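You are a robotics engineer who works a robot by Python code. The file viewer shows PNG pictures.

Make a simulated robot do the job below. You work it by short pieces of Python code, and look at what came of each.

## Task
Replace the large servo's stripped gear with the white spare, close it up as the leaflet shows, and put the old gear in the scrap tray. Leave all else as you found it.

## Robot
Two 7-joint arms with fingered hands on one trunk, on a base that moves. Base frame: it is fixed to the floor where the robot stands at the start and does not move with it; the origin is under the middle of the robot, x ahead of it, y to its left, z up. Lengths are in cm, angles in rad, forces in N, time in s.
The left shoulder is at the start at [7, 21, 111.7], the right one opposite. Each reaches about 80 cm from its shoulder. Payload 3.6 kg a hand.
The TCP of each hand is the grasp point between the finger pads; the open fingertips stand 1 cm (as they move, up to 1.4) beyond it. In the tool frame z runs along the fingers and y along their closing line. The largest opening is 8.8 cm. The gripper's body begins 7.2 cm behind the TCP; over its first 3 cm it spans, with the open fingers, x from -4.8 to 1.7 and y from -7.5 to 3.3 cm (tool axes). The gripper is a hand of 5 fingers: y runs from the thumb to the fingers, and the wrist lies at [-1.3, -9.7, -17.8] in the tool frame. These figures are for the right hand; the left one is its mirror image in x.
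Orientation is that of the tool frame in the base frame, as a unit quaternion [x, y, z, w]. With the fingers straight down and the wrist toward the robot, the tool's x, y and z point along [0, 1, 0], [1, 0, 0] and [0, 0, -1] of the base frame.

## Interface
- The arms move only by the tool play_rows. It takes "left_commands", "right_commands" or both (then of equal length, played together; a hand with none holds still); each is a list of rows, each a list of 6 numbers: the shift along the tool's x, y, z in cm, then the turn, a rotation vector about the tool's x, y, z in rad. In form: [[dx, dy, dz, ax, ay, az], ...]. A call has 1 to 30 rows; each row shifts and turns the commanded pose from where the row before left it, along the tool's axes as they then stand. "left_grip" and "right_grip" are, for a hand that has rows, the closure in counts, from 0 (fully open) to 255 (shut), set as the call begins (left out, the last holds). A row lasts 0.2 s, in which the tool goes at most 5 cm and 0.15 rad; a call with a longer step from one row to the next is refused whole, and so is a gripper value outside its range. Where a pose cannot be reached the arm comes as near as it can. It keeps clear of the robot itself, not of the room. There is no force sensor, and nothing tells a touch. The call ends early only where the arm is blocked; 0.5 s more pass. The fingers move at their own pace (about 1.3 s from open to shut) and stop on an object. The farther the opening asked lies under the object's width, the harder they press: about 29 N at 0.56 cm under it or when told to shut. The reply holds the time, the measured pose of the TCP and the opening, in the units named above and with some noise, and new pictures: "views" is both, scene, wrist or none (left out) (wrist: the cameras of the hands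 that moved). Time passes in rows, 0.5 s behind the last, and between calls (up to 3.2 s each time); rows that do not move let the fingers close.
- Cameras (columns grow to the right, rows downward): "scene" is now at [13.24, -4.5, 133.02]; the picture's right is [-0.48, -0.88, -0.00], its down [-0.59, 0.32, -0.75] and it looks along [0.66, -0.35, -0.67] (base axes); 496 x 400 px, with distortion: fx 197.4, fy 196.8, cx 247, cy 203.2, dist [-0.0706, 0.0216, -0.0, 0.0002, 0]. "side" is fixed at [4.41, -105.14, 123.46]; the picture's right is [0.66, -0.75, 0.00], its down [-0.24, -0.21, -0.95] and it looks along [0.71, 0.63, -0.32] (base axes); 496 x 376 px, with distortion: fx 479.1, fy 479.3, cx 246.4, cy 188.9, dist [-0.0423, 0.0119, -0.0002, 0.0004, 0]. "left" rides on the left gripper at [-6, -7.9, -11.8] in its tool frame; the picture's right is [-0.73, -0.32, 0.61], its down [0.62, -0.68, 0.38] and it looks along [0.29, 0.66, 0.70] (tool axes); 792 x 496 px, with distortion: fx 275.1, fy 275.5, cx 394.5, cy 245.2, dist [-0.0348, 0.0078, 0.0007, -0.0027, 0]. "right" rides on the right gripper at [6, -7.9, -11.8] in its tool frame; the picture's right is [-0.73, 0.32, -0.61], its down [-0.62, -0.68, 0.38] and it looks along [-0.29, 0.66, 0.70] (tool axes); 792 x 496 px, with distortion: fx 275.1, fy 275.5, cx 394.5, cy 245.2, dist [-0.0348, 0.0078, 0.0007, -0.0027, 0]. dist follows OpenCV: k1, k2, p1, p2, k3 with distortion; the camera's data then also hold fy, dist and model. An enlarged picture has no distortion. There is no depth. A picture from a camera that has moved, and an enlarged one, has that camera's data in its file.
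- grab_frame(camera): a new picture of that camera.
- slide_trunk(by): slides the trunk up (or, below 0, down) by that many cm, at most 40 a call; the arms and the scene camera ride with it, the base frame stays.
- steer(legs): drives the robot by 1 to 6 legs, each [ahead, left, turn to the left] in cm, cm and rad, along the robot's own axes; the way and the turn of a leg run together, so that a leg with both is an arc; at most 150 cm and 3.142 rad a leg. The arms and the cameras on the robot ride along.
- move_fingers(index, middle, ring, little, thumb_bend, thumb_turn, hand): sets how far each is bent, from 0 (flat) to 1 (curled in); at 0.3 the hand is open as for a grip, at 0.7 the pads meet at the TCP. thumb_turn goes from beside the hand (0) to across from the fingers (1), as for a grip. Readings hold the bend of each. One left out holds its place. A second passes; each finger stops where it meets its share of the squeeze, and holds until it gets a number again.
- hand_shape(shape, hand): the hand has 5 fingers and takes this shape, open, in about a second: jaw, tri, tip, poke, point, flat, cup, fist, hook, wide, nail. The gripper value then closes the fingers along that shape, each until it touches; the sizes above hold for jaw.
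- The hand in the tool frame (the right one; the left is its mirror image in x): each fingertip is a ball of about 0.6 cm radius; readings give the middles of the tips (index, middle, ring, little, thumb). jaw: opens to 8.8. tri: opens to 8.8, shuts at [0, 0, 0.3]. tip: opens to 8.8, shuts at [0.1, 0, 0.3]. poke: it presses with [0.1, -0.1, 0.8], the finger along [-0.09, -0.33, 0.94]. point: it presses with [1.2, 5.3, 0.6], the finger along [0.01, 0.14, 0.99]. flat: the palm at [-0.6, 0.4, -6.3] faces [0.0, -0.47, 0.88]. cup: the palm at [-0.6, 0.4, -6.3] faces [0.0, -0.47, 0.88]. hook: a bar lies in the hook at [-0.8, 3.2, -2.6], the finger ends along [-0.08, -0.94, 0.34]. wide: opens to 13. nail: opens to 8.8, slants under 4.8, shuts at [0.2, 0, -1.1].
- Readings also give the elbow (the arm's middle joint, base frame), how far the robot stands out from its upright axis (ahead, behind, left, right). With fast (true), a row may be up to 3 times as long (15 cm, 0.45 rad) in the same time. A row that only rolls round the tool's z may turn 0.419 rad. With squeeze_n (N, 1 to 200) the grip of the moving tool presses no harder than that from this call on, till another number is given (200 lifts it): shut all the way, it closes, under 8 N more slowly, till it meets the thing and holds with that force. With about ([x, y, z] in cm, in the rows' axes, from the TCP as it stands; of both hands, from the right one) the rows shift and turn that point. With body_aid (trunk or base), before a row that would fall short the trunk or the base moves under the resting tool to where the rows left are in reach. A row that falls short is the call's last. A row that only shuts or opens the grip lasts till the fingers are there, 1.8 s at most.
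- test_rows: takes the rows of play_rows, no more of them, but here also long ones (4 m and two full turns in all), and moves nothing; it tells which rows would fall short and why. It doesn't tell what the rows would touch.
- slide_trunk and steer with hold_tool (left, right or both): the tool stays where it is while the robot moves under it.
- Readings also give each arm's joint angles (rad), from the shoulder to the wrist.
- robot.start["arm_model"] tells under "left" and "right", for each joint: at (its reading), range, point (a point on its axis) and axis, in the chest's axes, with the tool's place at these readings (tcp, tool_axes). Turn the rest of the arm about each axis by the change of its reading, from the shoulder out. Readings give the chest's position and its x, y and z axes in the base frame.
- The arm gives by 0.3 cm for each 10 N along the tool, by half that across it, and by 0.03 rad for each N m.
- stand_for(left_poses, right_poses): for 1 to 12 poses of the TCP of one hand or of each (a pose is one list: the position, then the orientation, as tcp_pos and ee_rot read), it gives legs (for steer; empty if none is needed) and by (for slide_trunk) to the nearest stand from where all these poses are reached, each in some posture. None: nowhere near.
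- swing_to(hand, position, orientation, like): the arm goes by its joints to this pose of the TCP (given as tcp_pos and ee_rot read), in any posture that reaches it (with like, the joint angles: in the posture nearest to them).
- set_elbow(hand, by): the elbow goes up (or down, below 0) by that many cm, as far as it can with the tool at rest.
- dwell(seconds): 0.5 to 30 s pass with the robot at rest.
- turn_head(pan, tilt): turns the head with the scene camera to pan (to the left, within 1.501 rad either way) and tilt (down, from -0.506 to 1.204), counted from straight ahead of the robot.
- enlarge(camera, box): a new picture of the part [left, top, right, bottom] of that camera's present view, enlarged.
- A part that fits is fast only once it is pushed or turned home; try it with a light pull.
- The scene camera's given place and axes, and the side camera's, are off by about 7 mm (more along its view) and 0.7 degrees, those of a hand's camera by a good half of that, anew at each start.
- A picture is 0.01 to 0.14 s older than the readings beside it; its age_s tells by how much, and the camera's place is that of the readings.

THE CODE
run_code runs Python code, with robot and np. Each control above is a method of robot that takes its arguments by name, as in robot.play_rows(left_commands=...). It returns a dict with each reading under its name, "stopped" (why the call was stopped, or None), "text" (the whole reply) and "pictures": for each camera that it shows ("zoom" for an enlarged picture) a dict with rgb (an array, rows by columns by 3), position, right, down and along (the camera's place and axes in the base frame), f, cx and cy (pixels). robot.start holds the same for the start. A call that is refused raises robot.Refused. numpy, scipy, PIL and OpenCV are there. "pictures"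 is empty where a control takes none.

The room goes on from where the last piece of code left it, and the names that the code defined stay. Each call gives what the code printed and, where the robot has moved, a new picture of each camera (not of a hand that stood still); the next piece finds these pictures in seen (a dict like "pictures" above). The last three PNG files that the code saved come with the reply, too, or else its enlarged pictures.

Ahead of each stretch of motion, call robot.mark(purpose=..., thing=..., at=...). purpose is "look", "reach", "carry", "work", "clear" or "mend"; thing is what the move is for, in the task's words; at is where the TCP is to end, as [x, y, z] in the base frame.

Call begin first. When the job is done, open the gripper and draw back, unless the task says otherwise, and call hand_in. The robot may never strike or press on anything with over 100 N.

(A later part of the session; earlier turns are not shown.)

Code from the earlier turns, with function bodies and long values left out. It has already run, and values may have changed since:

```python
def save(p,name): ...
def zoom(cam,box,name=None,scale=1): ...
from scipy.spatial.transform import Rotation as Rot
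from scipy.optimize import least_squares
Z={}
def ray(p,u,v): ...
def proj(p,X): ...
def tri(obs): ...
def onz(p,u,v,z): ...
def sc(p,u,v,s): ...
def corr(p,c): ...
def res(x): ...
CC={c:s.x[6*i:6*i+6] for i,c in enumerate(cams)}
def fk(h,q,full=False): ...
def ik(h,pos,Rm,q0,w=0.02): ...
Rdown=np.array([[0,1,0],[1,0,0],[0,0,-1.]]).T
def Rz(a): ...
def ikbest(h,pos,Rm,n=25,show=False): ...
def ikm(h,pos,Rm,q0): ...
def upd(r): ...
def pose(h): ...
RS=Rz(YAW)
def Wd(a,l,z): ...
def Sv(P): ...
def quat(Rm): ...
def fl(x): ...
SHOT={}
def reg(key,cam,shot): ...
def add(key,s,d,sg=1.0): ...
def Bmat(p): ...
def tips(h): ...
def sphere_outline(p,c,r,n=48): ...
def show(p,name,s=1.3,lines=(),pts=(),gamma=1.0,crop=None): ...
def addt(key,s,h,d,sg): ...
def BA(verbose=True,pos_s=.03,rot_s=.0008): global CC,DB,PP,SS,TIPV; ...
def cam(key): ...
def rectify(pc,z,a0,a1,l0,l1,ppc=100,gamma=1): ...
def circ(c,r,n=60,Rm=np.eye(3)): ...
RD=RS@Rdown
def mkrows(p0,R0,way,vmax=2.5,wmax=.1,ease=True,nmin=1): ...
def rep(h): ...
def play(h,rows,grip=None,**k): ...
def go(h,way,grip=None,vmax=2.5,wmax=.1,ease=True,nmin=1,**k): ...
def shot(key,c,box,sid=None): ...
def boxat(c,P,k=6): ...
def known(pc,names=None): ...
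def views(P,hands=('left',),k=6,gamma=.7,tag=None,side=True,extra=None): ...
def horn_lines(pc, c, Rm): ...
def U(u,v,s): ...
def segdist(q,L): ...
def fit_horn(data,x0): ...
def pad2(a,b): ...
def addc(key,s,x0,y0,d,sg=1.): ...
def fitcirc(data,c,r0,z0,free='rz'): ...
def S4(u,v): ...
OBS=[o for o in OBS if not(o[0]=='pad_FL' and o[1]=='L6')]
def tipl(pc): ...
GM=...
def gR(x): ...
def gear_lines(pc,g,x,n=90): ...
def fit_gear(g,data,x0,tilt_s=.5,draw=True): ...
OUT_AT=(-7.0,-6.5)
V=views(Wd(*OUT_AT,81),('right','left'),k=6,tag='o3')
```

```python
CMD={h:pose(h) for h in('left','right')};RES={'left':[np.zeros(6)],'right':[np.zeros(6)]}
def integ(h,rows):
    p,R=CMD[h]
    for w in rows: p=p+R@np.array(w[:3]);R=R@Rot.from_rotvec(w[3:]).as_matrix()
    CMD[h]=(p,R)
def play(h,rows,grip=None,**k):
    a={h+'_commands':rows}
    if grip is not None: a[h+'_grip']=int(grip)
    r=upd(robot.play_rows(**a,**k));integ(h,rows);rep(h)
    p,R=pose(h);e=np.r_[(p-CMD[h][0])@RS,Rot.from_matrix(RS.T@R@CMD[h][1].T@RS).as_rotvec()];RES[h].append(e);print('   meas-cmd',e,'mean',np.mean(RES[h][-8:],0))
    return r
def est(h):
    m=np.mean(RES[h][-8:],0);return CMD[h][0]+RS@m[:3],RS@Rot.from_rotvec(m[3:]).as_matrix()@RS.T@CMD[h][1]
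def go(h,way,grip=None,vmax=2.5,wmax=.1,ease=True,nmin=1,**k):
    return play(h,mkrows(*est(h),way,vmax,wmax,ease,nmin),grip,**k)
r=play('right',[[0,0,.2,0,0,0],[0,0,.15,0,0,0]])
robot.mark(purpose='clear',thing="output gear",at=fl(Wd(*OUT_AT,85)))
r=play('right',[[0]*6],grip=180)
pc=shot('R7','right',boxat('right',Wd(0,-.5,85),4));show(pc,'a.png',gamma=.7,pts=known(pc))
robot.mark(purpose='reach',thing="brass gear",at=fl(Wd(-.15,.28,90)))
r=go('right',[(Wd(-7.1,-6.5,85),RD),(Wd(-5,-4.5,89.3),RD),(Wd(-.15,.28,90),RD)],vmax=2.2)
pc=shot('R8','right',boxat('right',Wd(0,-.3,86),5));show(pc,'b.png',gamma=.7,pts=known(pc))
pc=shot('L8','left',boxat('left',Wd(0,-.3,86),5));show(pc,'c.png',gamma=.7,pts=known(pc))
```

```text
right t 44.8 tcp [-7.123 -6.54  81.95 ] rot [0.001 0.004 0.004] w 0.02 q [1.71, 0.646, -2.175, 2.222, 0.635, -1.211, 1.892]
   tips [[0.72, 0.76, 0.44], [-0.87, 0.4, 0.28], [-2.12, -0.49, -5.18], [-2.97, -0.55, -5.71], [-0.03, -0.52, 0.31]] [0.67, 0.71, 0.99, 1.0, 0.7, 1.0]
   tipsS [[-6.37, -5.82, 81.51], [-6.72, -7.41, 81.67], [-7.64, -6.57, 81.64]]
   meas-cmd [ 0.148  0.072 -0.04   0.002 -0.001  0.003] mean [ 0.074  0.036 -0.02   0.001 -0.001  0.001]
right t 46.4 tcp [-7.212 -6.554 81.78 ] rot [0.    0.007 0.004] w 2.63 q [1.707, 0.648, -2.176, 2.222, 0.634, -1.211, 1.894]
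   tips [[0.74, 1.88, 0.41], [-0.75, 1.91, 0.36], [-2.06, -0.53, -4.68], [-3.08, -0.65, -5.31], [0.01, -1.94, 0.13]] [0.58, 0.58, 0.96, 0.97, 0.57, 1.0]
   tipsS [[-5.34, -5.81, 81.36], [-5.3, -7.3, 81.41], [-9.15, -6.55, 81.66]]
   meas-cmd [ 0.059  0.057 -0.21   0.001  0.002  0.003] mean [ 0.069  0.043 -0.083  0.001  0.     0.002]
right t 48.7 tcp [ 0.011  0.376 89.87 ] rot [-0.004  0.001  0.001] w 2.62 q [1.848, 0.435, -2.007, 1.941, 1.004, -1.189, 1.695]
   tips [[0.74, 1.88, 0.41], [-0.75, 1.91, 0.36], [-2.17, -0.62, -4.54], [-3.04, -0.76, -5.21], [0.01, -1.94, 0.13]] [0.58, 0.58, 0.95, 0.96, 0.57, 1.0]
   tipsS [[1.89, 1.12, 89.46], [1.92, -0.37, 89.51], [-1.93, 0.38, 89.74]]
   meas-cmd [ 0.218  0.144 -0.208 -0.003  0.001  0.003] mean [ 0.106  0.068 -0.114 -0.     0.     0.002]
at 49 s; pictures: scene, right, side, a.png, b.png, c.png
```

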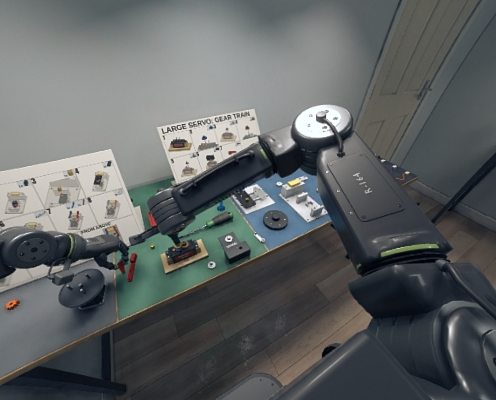

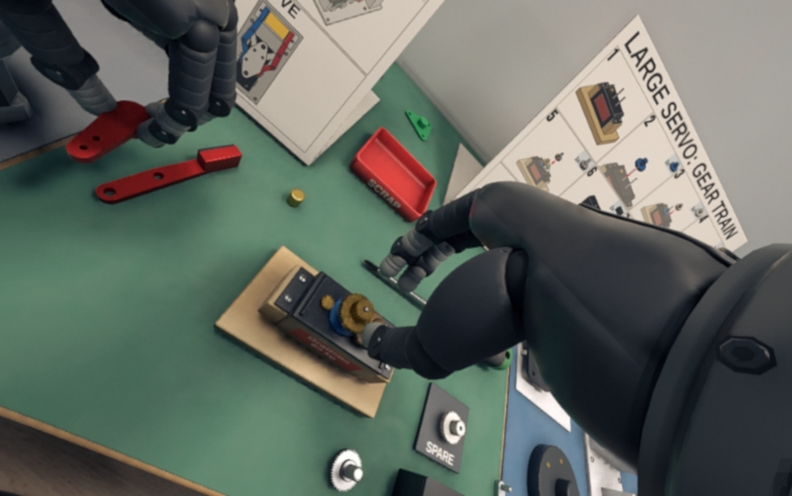

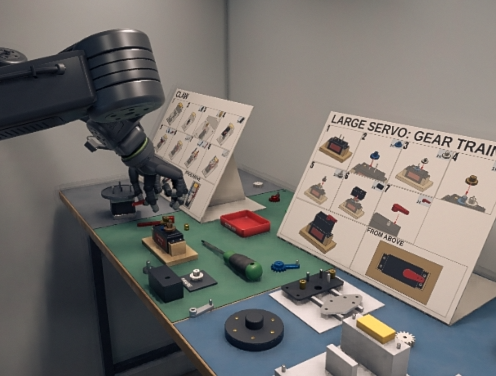

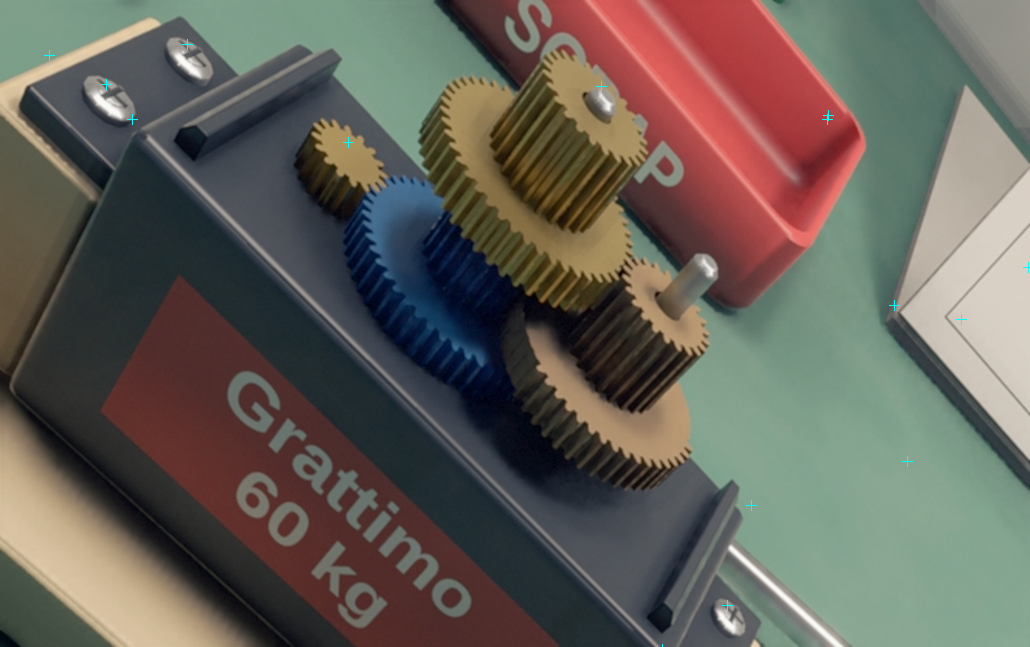

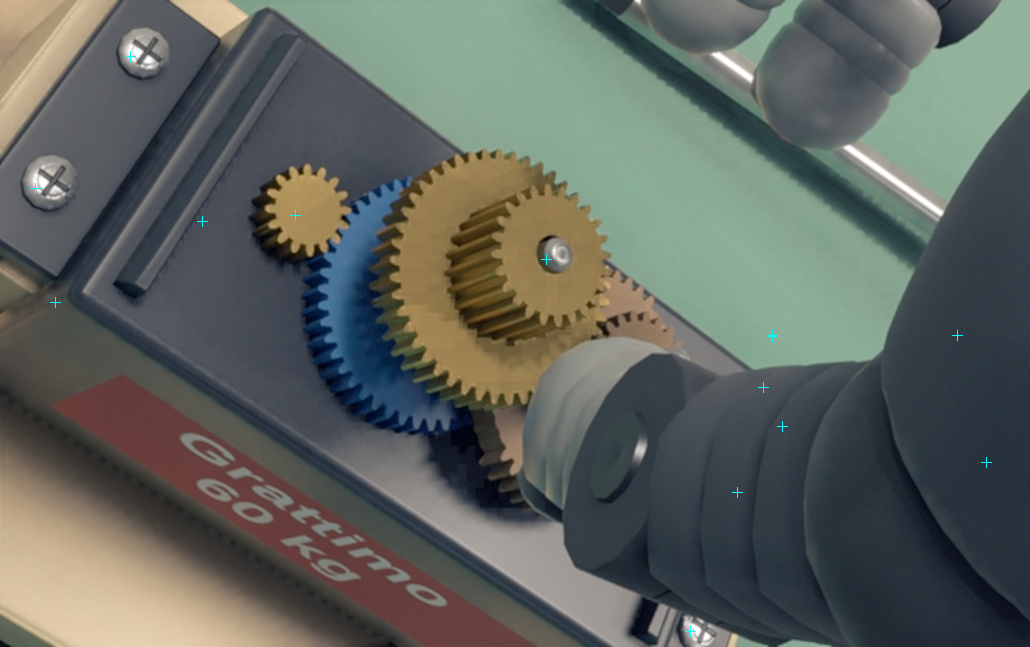

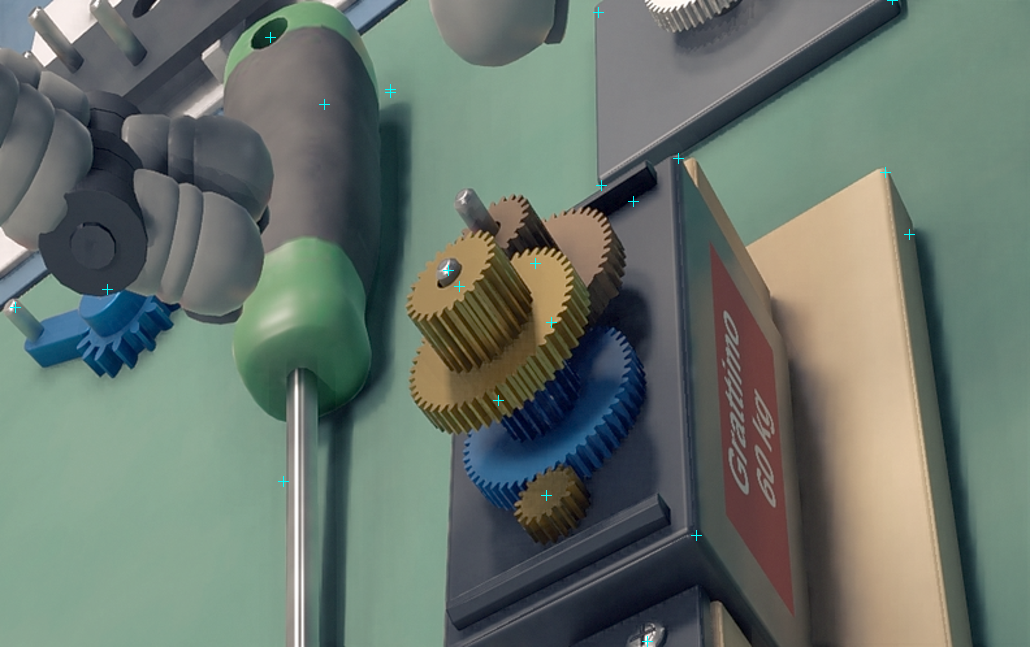

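```python
add('R7',1.3,{'scrFL':(109,99),'scrBL':(189,60),'scrFR':(729,617),'motor':(349,154),'pin1':(602,97),'pin2':(706,263),'leaf_c':(893,315)})
add('R8',1.3,{'scrFL':(50,183),'scrBL':(144,52),'motor':(307,211),'pin1':(560,254)})
add('L8',1.3,{'motor':(546,495),'pin1':(447,269),'pin2':(465,196),'sdhole':(268,34),'scrFL':(646,635),'brd_FR':(884,170)})
add('o2side',2,{'pin2':(503,425)})
add('o2right',1.3,{'pin1':(285,232),'scrFR':(555,549)})
add('o2left',1.3,{'pin1':(540,477),'pin2':(561,392),'spare':(821,49)})
BA(False,pos_s=.08,rot_s=.0025)
for k in ['pin1','pin2','motor','spare']: print(k,Sv(PP[k]))
for k in ['R5','R6','R7','R8','o2right']:
    B=Bmat(Z[k]);c=SS[SHOT[k][1]];w=B@c[3:];t=B@c[:3]
    print(k,'shift at tcp',(t+np.cross(w,B@[-.29,2.83,15.2]))@RS,'rot',w@RS*1000)
```

```text
rms 4.2915057956112115 drive [-0.039 -0.012 -0.001] tips [[0.05, 0.0, 0.05], [-0.05, -0.03, 0.01], [0.02, 0.06, -0.05], [-0.01, 0.01, -0.02], [-0.0, -0.12, 0.0]]
left [ 0.341 -0.403 -0.328] [0.491 5.201 0.523] +- [0.066 0.064 0.086] [1.717 1.999 1.704]
right [-0.095  0.023  0.761] [-6.689 -3.513 -5.585] +- [0.066 0.065 0.079] [2.291 1.97  1.878]
scene [0.582 0.137 0.453] [ 0.134  4.216 -2.11 ] +- [0.183 0.184 0.152] [3.026 3.194 2.536]
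side [-0.253 -0.279  0.156] [ 5.121 -6.201 -5.133] +- [0.158 0.156 0.234] [2.978 3.003 3.2  ]
  out redhole R3b [ 3.07  -0.953]
  out claw_c L4 [-0.913 -2.761]
  out scrFR R7 [-21.619  48.234]
  out scrFR o2right [-0.98  91.641]
pin1 [-0.049  0.279 87.375]
pin2 [-0.049 -1.449 87.082]
motor [-0.065  1.89  85.122]
spare [ -0.971 -14.847  82.241]
R5 shift at tcp [ 0.001 -0.037 -0.024] rot [-0.79   0.413  0.69 ]
R6 shift at tcp [-0.016 -0.049  0.019] rot [-1.831  0.06  -0.523]
R7 shift at tcp [ 0.029  0.111 -0.025] rot [ 7.017 -5.551  0.497]
R8 shift at tcp [-0.063  0.055 -0.08 ] rot [0.372 0.996 0.315]
o2right shift at tcp [-0.185 -0.175  0.046] rot [ 68.124 -19.575 -88.93 ]
at 49 s; pictures: none, as the robot has not moved
```

```python
for k in ['R7','o2right']:
    pc=corr(Z[k],CC['right']);print(k,{n:(proj(pc,PP[n])*1.3).round(0) for n in ['scrFR','scrBR','pin1','pin2','brd_BR']},[o for o in OBS if o[1]==k and o[0]=='scrFR'],Z[k]['cx'],Z[k]['cy'],Z[k]['f'])
```

```text
R7 {'scrFR': array([697., 672.]), 'scrBR': array([727., 604.]), 'pin1': array([600.,  86.]), 'pin2': array([705., 253.]), 'brd_BR': array([730., 733.])} [('scrFR', 'R7', 560.6538461538462, 474.5, 1.0)] 411.2 771.3 1069.4
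o2right {'scrFR': array([507., 691.]), 'scrBR': array([568., 533.]), 'pin1': array([298., 219.]), 'pin2': array([451., 357.]), 'brd_BR': array([646., 478.])} [('scrFR', 'o2right', 426.8076923076923, 422.1923076923077, 1.0)] 529.9 -94.1 1642.5
at 49 s; pictures: none, as the robot has not moved
```

```python
OBS=[(('scrBR',)+o[1:]) if (o[0]=='scrFR' and o[1] in('R7','o2right')) else o for o in OBS]
BA(False,pos_s=.08,rot_s=.0025)
for k in ['pin1','pin2','motor','spare','scrFL','scrBL','scrFR','scrBR']: print(k,Sv(PP[k]))
def tcp_shift(k):
    B=Bmat(Z[k]);c=SS[SHOT[k][1]];w=B@c[3:];t=B@c[:3]
    return (t+np.cross(w,B@[-.29 if SHOT[k][0]=='right' else .29,2.83,15.2]))@RS,w@RS*1000
for k in ['R5','R6','o2right','R7','R8']: print(k,*tcp_shift(k))
```

```text
rms 0.5394176915564306 drive [-0.017 -0.016 -0.   ] tips [[0.05, -0.0, 0.05], [-0.06, -0.04, 0.01], [0.01, 0.06, -0.05], [-0.01, 0.01, -0.02], [-0.01, -0.13, 0.0]]
left [ 0.336 -0.403 -0.346] [0.146 5.328 0.107] +- [0.066 0.064 0.085] [1.689 1.994 1.684]
right [-0.111  0.009  0.775] [-5.578 -2.751 -7.824] +- [0.063 0.063 0.077] [2.2   1.877 1.738]
scene [0.564 0.131 0.435] [-0.015  4.534 -2.254] +- [0.183 0.183 0.151] [3.012 3.153 2.514]
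side [-0.225 -0.262  0.087] [ 5.324 -6.512 -5.31 ] +- [0.156 0.155 0.228] [2.978 3.    3.188]
  out redhole R3b [ 3.148 -0.981]
  out claw_c L4 [-0.96  -3.006]
  out redhole R4b [ 2.564 -1.37 ]
pin1 [-0.052  0.288 87.391]
pin2 [-0.058 -1.425 87.106]
motor [-0.07   1.888 85.13 ]
spare [ -0.979 -14.857  82.238]
scrFL [-0.871  3.888 84.101]
scrBL [ 0.748  3.895 84.097]
scrFR [-0.823 -4.558 84.108]
scrBR [ 0.785 -4.538 84.104]
R5 [-0.037 -0.049 -0.027] [-0.348  0.535  0.097]
R6 [-0.042 -0.057  0.008] [-1.78   1.143 -1.964]
o2right [ 0.092 -0.026  0.067] [-1.062 -1.926  0.901]
R7 [0.065 0.066 0.021] [ 2.441 -2.805  1.193]
R8 [-0.085  0.044 -0.094] [0.028 1.562 0.525]
at 49 s; pictures: none, as the robot has not moved
```

```python
def Rs(rx=0,ry=0,rz=0): return RS@Rot.from_rotvec([rx,ry,rz]).as_matrix()@Rdown
def delta(h,d,R=None,grip=None,vmax=1.,nmin=1,**k):
    p,R0=est(h);return go(h,[(p+RS@np.array(d,float),R0 if R is None else R)],grip,vmax=vmax,nmin=nmin,**k)
def relock(key,s,d,pos_s=.1,rot_s=.0025,px=1.):
    c,sid=SHOT[key]
    def f(x):
        pc=corr(Z[key],CC[c]+x);return np.r_[np.concatenate([proj(pc,PP[n])-U(*q,s) for n,q in d.items()])/px,x/([pos_s]*3+[rot_s]*3)]
    r=least_squares(f,np.zeros(6));SS[sid]=r.x
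    print(key,'res',r.fun[:-6].round(1),'shift',*tcp_shift(key));return cam(key)
robot.mark(purpose='reach',thing="brass gear",at=fl(Wd(-.2,.28,87.4)))
r=delta('right',(-.12,-.08,-2.42),Rs(0,-.06,0),grip=190)
V=views(Wd(0,.3,86.6),('right','left'),k=5,tag='b0',extra=tipl)
```

```text
right t 50.0 tcp [-0.279  0.297 87.51 ] rot [-0.002 -0.059  0.003] w 2.21 q [1.792, 0.429, -2.04, 1.972, 0.848, -1.203, 1.794]
   tips [[0.69, 1.73, 0.24], [-0.66, 1.73, 0.28], [-2.17, -0.62, -4.54], [-3.04, -0.76, -5.21], [0.0, -1.8, 0.33]] [0.6, 0.6, 0.95, 0.96, 0.61, 1.0]
   tipsS [[1.46, 0.99, 87.37], [1.47, -0.36, 87.33], [-2.06, 0.29, 87.07]]
   meas-cmd [ 0.048  0.144 -0.148 -0.002  0.001  0.005] mean [ 0.095  0.083 -0.121 -0.001  0.001  0.003]
at 50 s; pictures: scene, right, side, a.png, b.png, c.png
```

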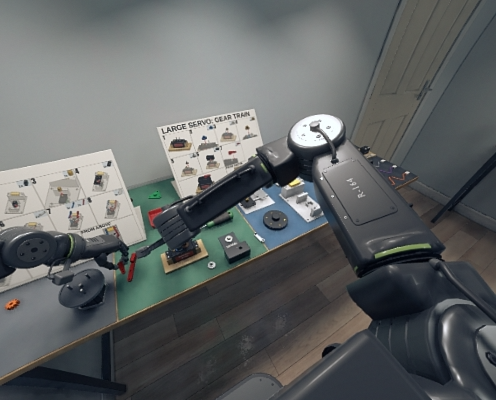

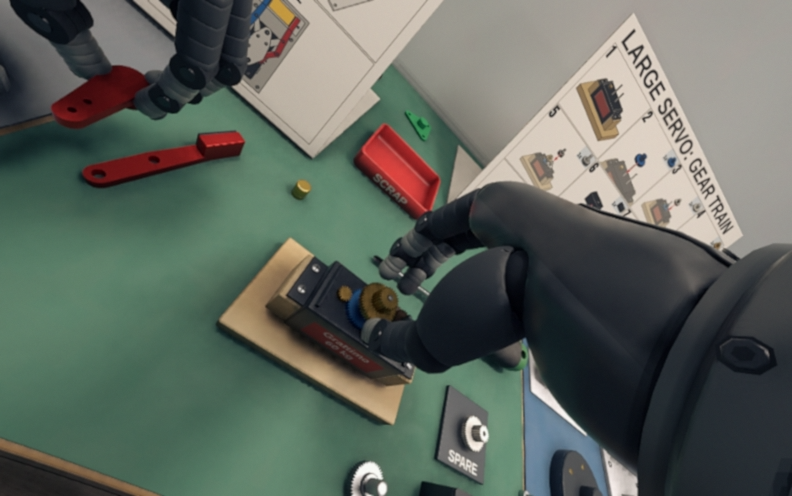

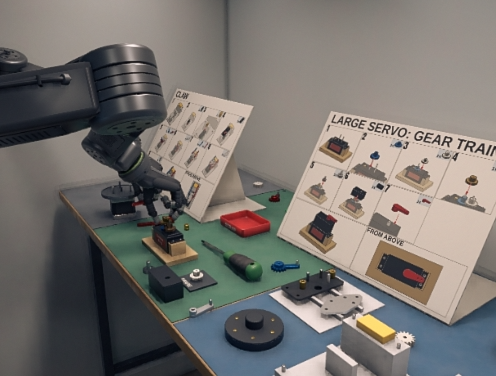

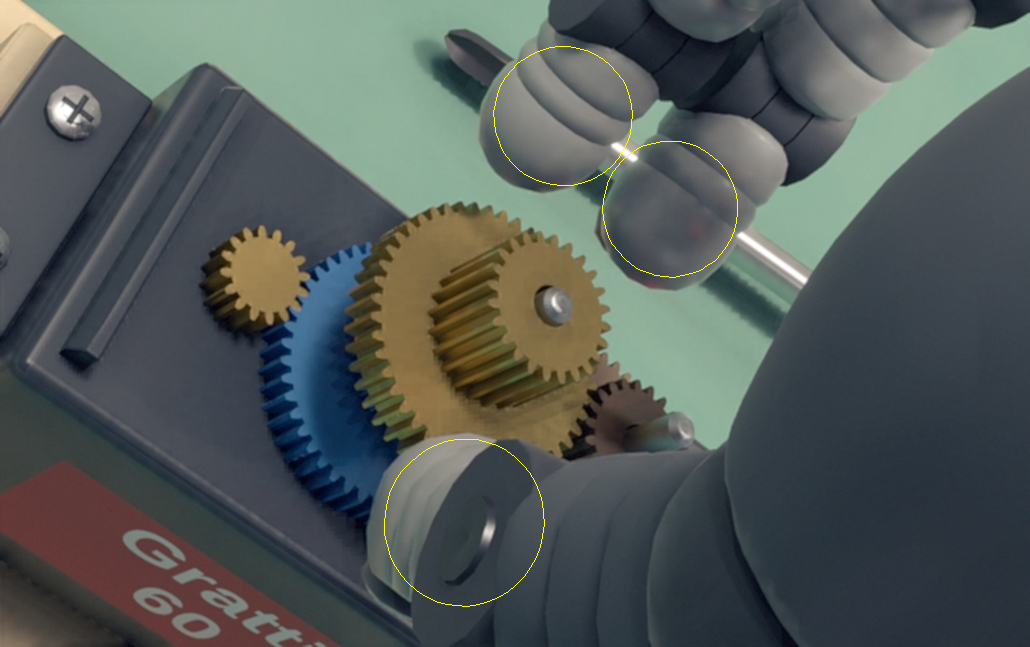

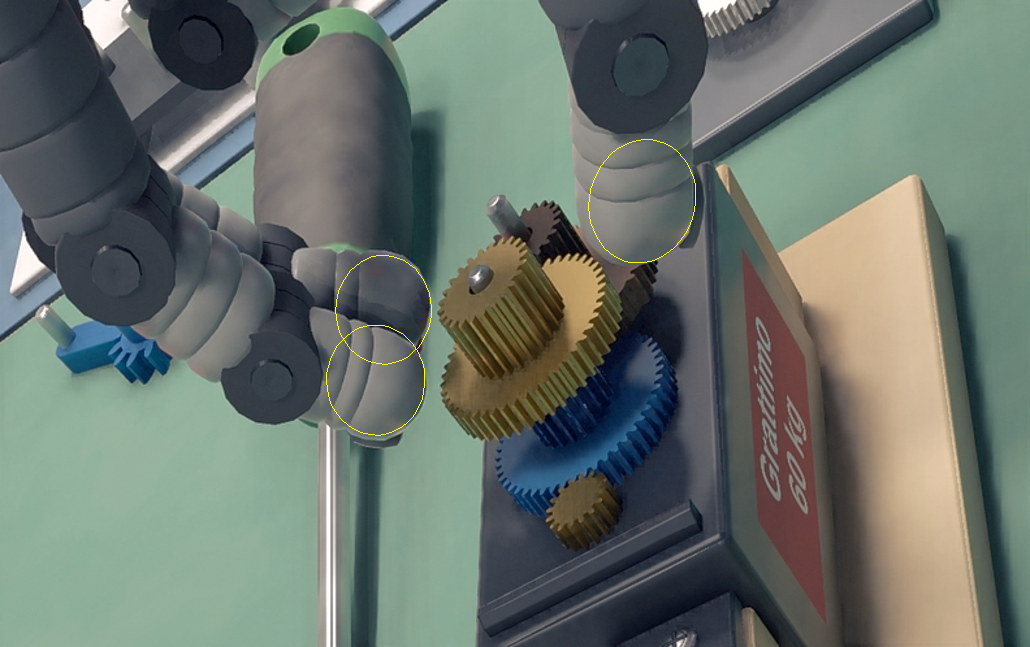

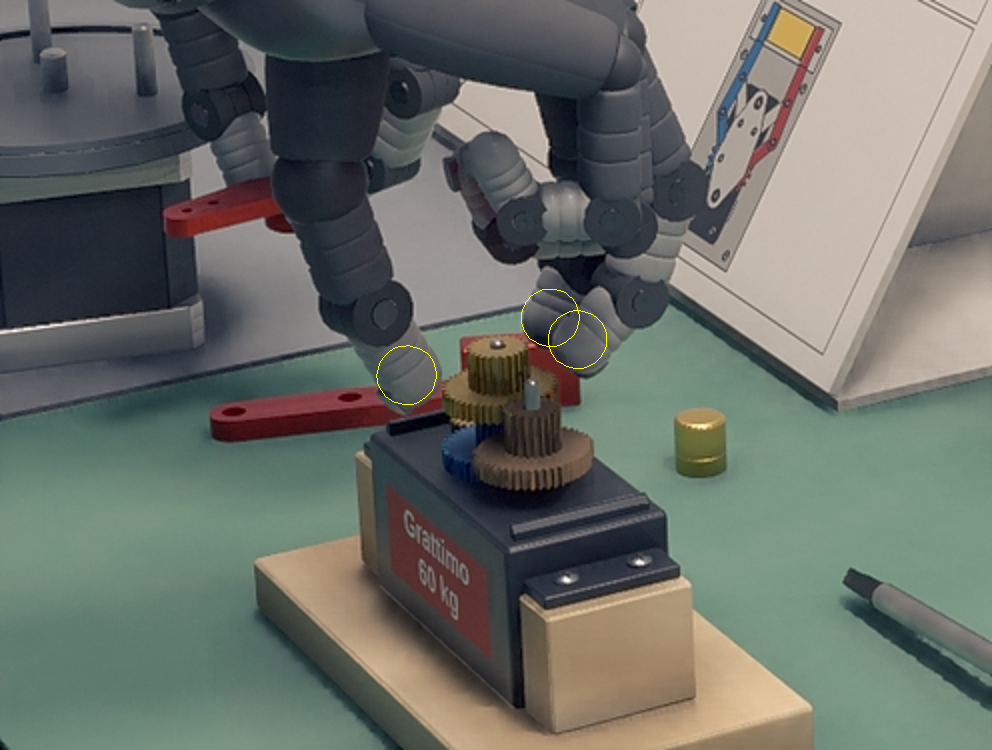

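```python
Rc=relock('b0right',1.3,{'scrBL':(74,113),'motor':(266,276),'pin1':(557,306),'pin2':(681,430)})
Lc=relock('b0left',1.3,{'motor':(577,502),'pin1':(477,275),'pin2':(497,205),'sdhole':(301,39)})
Sc=V['side']
for n,a,b,c in [('index',(552,120),(374,382),(551,315)),('middle',(672,218),(378,305),(577,343)),('thumb',(458,523),(634,196),(405,377))]:
    X,e=tri([(Rc,)+U(*a,1.3),(Lc,)+U(*b,1.3),(Sc,)+U(*c,2)]);print(n,Sv(X),e)
```

```text
b0right res [ 0.6 -0.1 -1.   0.2  0.4 -0.3  0.1  0.1] shift [ 0.06  -0.044  0.097] [-0.461 -0.874 -0.486]
b0left res [-0.1 -0.4  0.8  0.8 -0.7 -0.8 -0.1  0.4] shift [-0.032 -0.027 -0.012] [0.562 0.549 1.413]
index [ 1.466  1.007 87.399] [0.009 0.027 0.028]
middle [ 1.468 -0.466 87.355] [0.043 0.042 0.081]
thumb [-2.048  0.256 87.115] [0.039 0.055 0.083]
at 50 s; pictures: none, as the robot has not moved
```

```python
r=delta('right',(0,0,-.3),vmax=.3)
robot.mark(purpose='work',thing="brass gear",at=fl(pose('right')[0]))
r=play('right',[[0]*6],grip=255,squeeze_n=4)
BR_GRIP=pose('right')
V=views(Wd(0,.3,86.6),('right','left'),k=5,tag='b1',extra=tipl)
```

```text
right t 51.0 tcp [-0.165  0.338 87.13 ] rot [-0.002 -0.059  0.003] w 2.21 q [1.78, 0.422, -2.056, 1.965, 0.831, -1.192, 1.81]
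   tips [[0.69, 1.73, 0.24], [-0.66, 1.73, 0.28], [-2.17, -0.62, -4.54], [-3.04, -0.76, -5.21], [0.0, -1.8, 0.33]] [0.6, 0.6, 0.95, 0.96, 0.61, 1.0]
   tipsS [[1.57, 1.03, 86.99], [1.58, -0.32, 86.95], [-1.94, 0.33, 86.69]]
   meas-cmd [ 0.161  0.185 -0.228 -0.002  0.001  0.005] mean [ 0.106  0.1   -0.139 -0.001  0.001  0.003]
right t 52.0 tcp [-0.254  0.283 87.34 ] rot [-0.003 -0.06   0.003] w 1.35 q [1.782, 0.424, -2.054, 1.965, 0.831, -1.194, 1.81]
   tips [[0.83, 0.87, 0.38], [-0.74, 1.36, 0.39], [-2.17, -0.62, -4.54], [-3.04, -0.76, -5.21], [-0.01, -1.55, 0.23]] [0.66, 0.64, 0.95, 0.96, 0.62, 1.0]
   tipsS [[0.64, 1.11, 87.01], [1.13, -0.45, 87.04], [-1.79, 0.27, 87.02]]
   meas-cmd [ 0.073  0.13  -0.018 -0.003 -0.     0.005] mean [ 0.101  0.105 -0.121 -0.001  0.001  0.003]
at 52 s; pictures: scene, right, side, a.png, b.png, c.png
```

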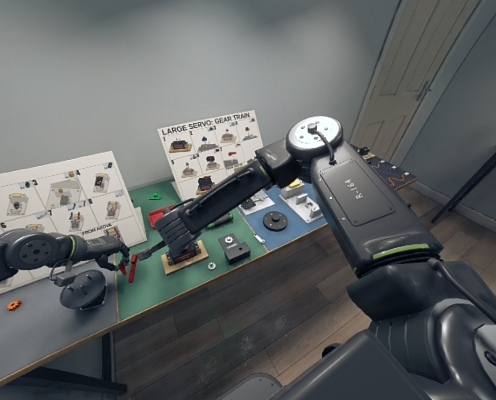

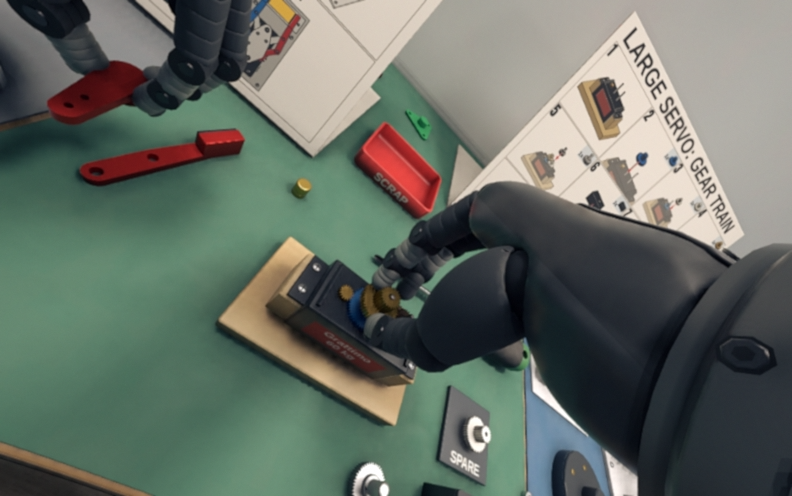

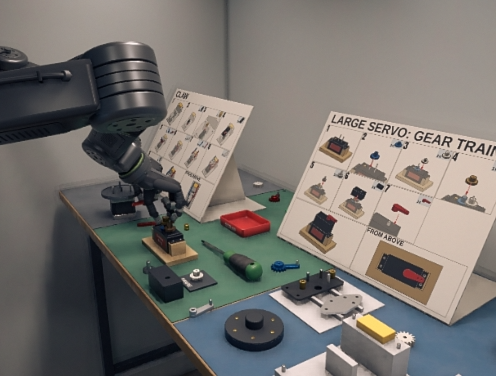

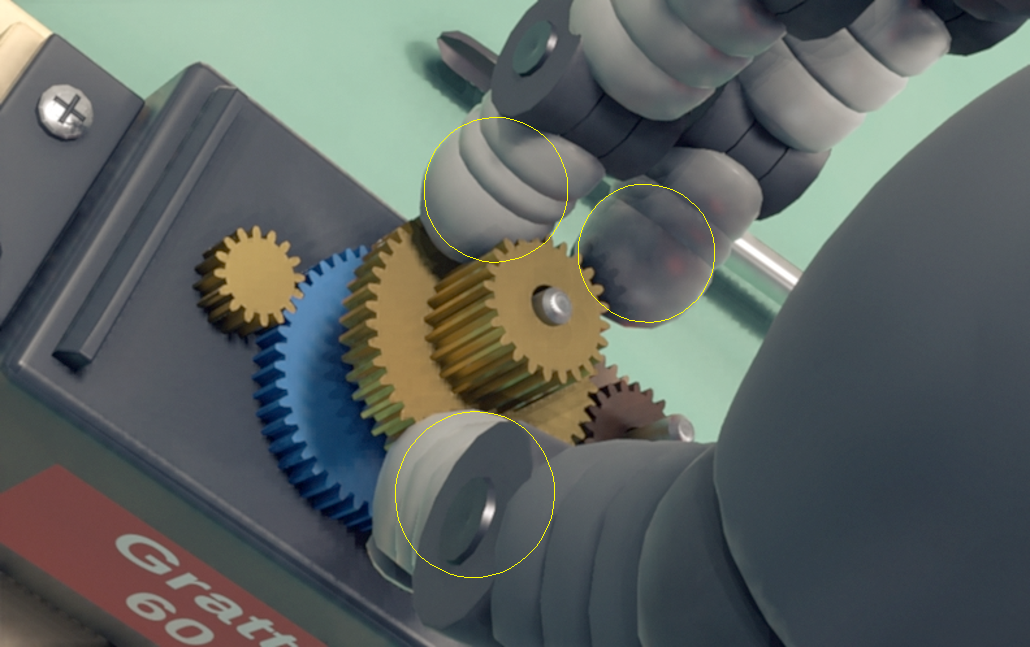

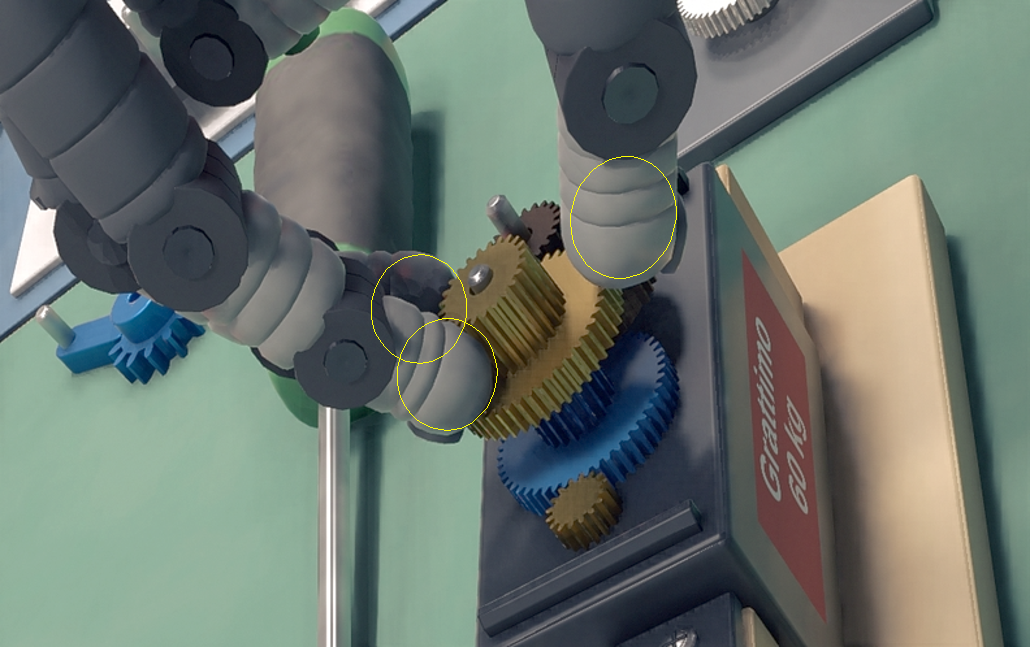

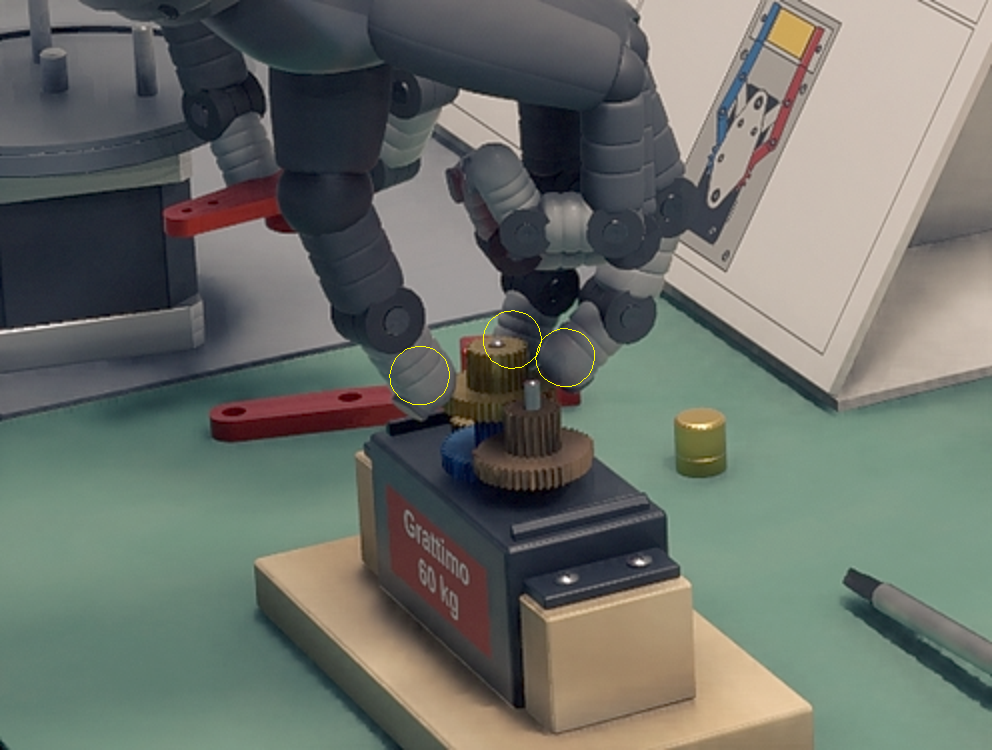

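```python
r=play('right',[[0,-.012,-.2,0,0,0]]+[[0]*6]*3,grip=255,squeeze_n=4)
V=views(Wd(0,.3,86.6),('right','left'),k=5,tag='b2',extra=tipl)
```

```text
right t 53.1 tcp [-0.208  0.306 87.34 ] rot [-0.002 -0.062  0.003] w 1.15 q [1.784, 0.424, -2.054, 1.967, 0.834, -1.194, 1.806]
   tips [[0.7, 0.94, 0.38], [-0.73, 1.02, 0.22], [-2.04, -0.49, -5.2], [-3.12, -0.6, -5.64], [-0.05, -1.03, 0.1]] [0.66, 0.68, 0.99, 1.0, 0.64, 1.0]
   tipsS [[0.75, 1.01, 87.02], [0.83, -0.42, 87.18], [-1.23, 0.25, 87.18]]
   meas-cmd [ 0.143  0.153 -0.216 -0.002 -0.001  0.005] mean [ 0.106  0.111 -0.133 -0.001  0.     0.003]
at 53 s; pictures: scene, side, a.png, b.png, c.png
```

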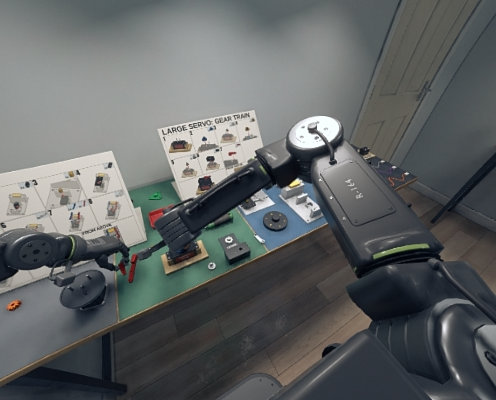

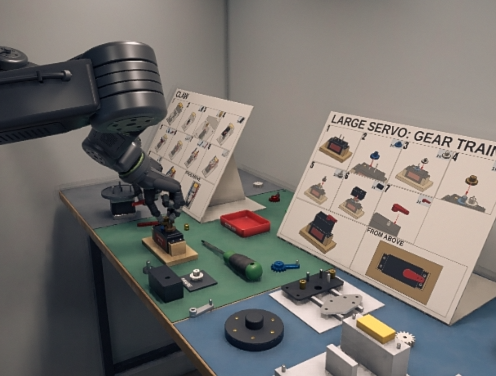

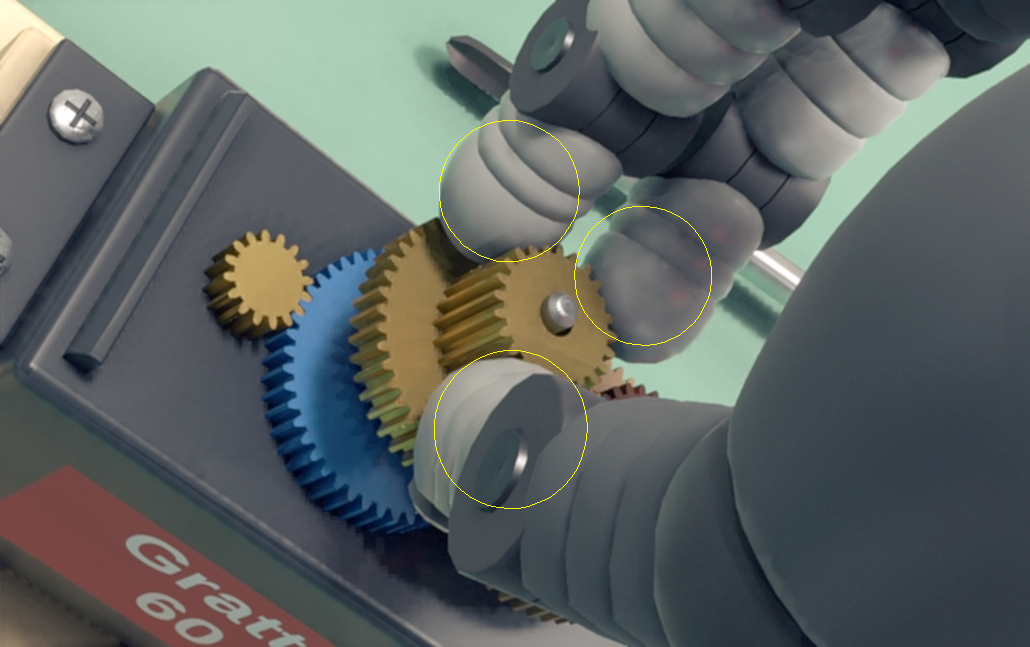

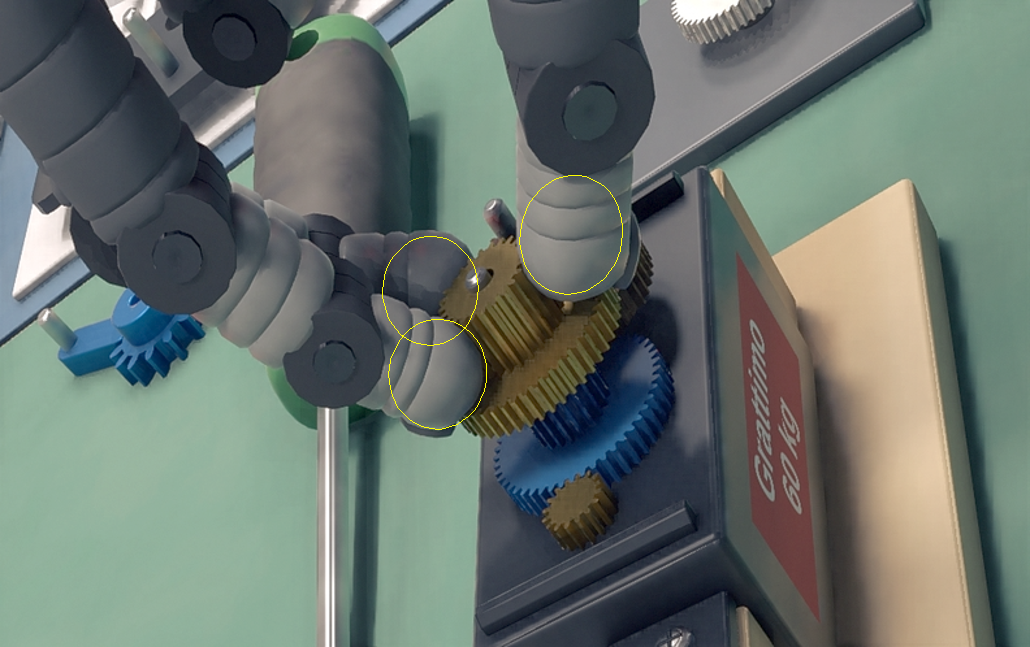

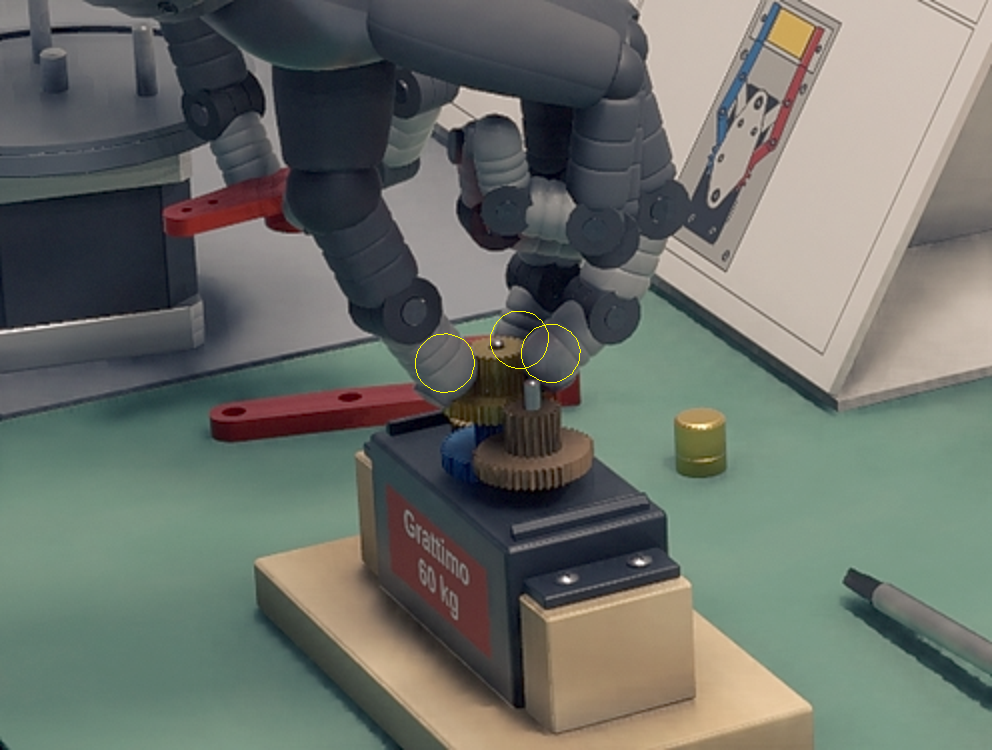

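```python
BR_GRIP=est('right')
robot.mark(purpose='carry',thing="brass gear",at=fl(Wd(-7,-1,81.3)))
r=delta('right',(0,0,2.1),vmax=.35)
V=views(Wd(0,.3,87.8),('right','left'),k=6,tag='b3')
```

```text
right t 55.3 tcp [-0.19   0.238 89.55 ] rot [-0.002 -0.062  0.003] w 0.01 q [1.82, 0.44, -2.025, 1.984, 0.885, -1.211, 1.775]
   tips [[0.77, 0.21, 0.25], [-0.7, 0.13, 0.27], [-2.09, -0.62, -4.8], [-3.11, -0.72, -5.22], [0.01, -0.47, 0.13]] [0.7, 0.71, 0.96, 0.97, 0.7, 1.0]
   tipsS [[0.03, 1.01, 89.31], [-0.04, -0.46, 89.29], [-0.65, 0.25, 89.39]]
   meas-cmd [ 0.162  0.088 -0.106 -0.002 -0.001  0.005] mean [ 0.127  0.122 -0.147 -0.002  0.     0.004]
at 55 s; pictures: scene, right, side, a.png, b.png, c.png
```

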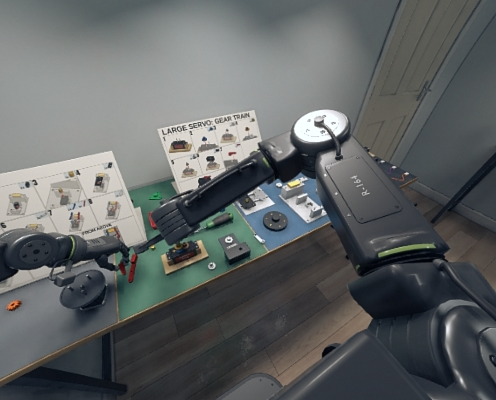

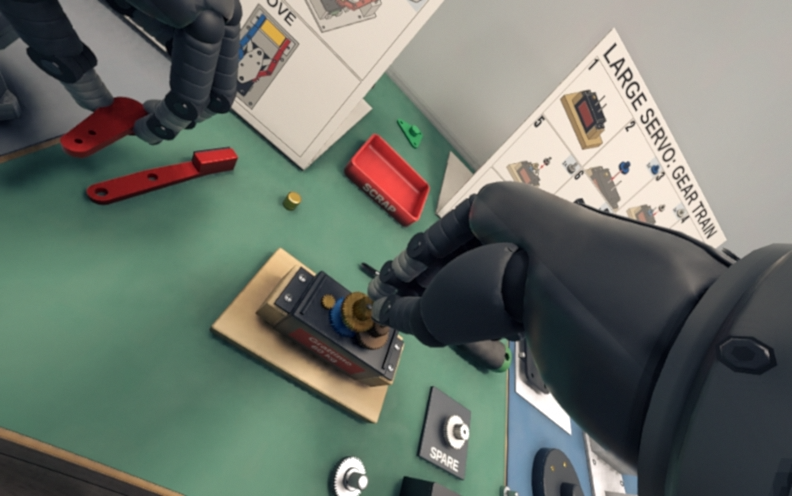

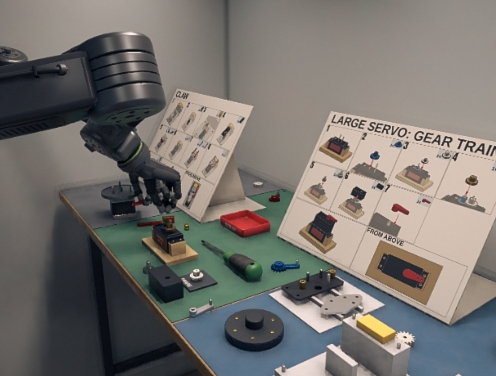

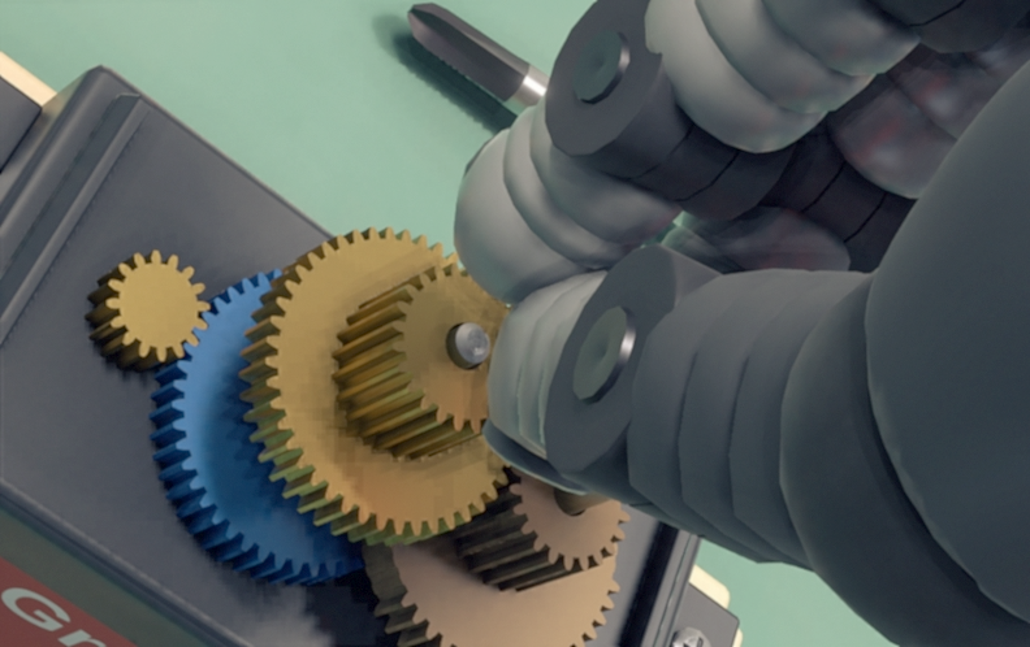

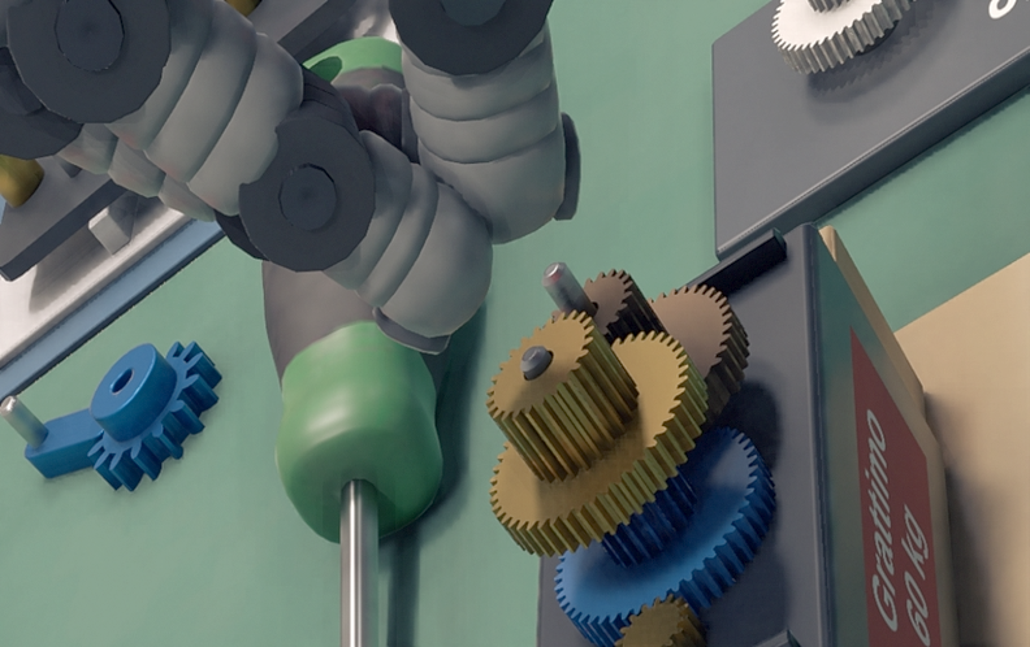

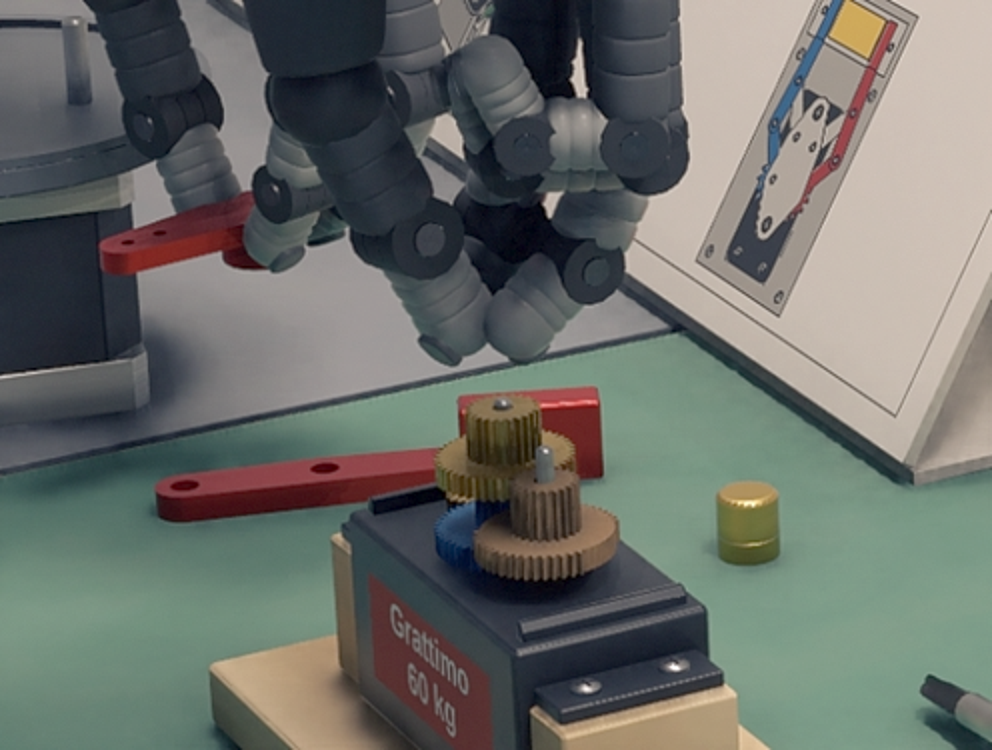

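```python
robot.mark(purpose='mend',thing="brass gear",at=fl(Wd(-.12,.28,86.55)))
p,R0=est('right');print(Sv(p))
rows=[[0]*6]+mkrows(p,R0,[(Wd(-.17,.30,86.52),Rs(0,-.03,0))],vmax=.7)
r=play('right',rows,grip=150)
V=views(Wd(0,.3,86.4),('right','left'),k=5,tag='b4',extra=tipl)
```

```text
[-0.225  0.272 89.51 ]
right t 58.1 tcp [-0.251  0.346 86.67 ] rot [ 0.001 -0.031 -0.006] w 3.54 q [1.756, 0.424, -2.039, 1.944, 0.852, -1.19, 1.785]
   tips [[0.69, 2.36, 0.27], [-0.72, 2.43, 0.28], [-2.11, -0.53, -4.69], [-3.03, -0.73, -5.21], [0.0, -2.47, 0.2]] [0.54, 0.53, 0.95, 0.96, 0.55, 1.0]
   tipsS [[2.12, 1.02, 86.47], [2.18, -0.39, 86.46], [-2.71, 0.36, 86.39]]
   meas-cmd [ 0.045  0.163  0.003 -0.    -0.001 -0.002] mean [ 0.114  0.133 -0.141 -0.002  0.     0.003]
at 58 s; pictures: scene, right, side, a.png, b.png, c.png
```

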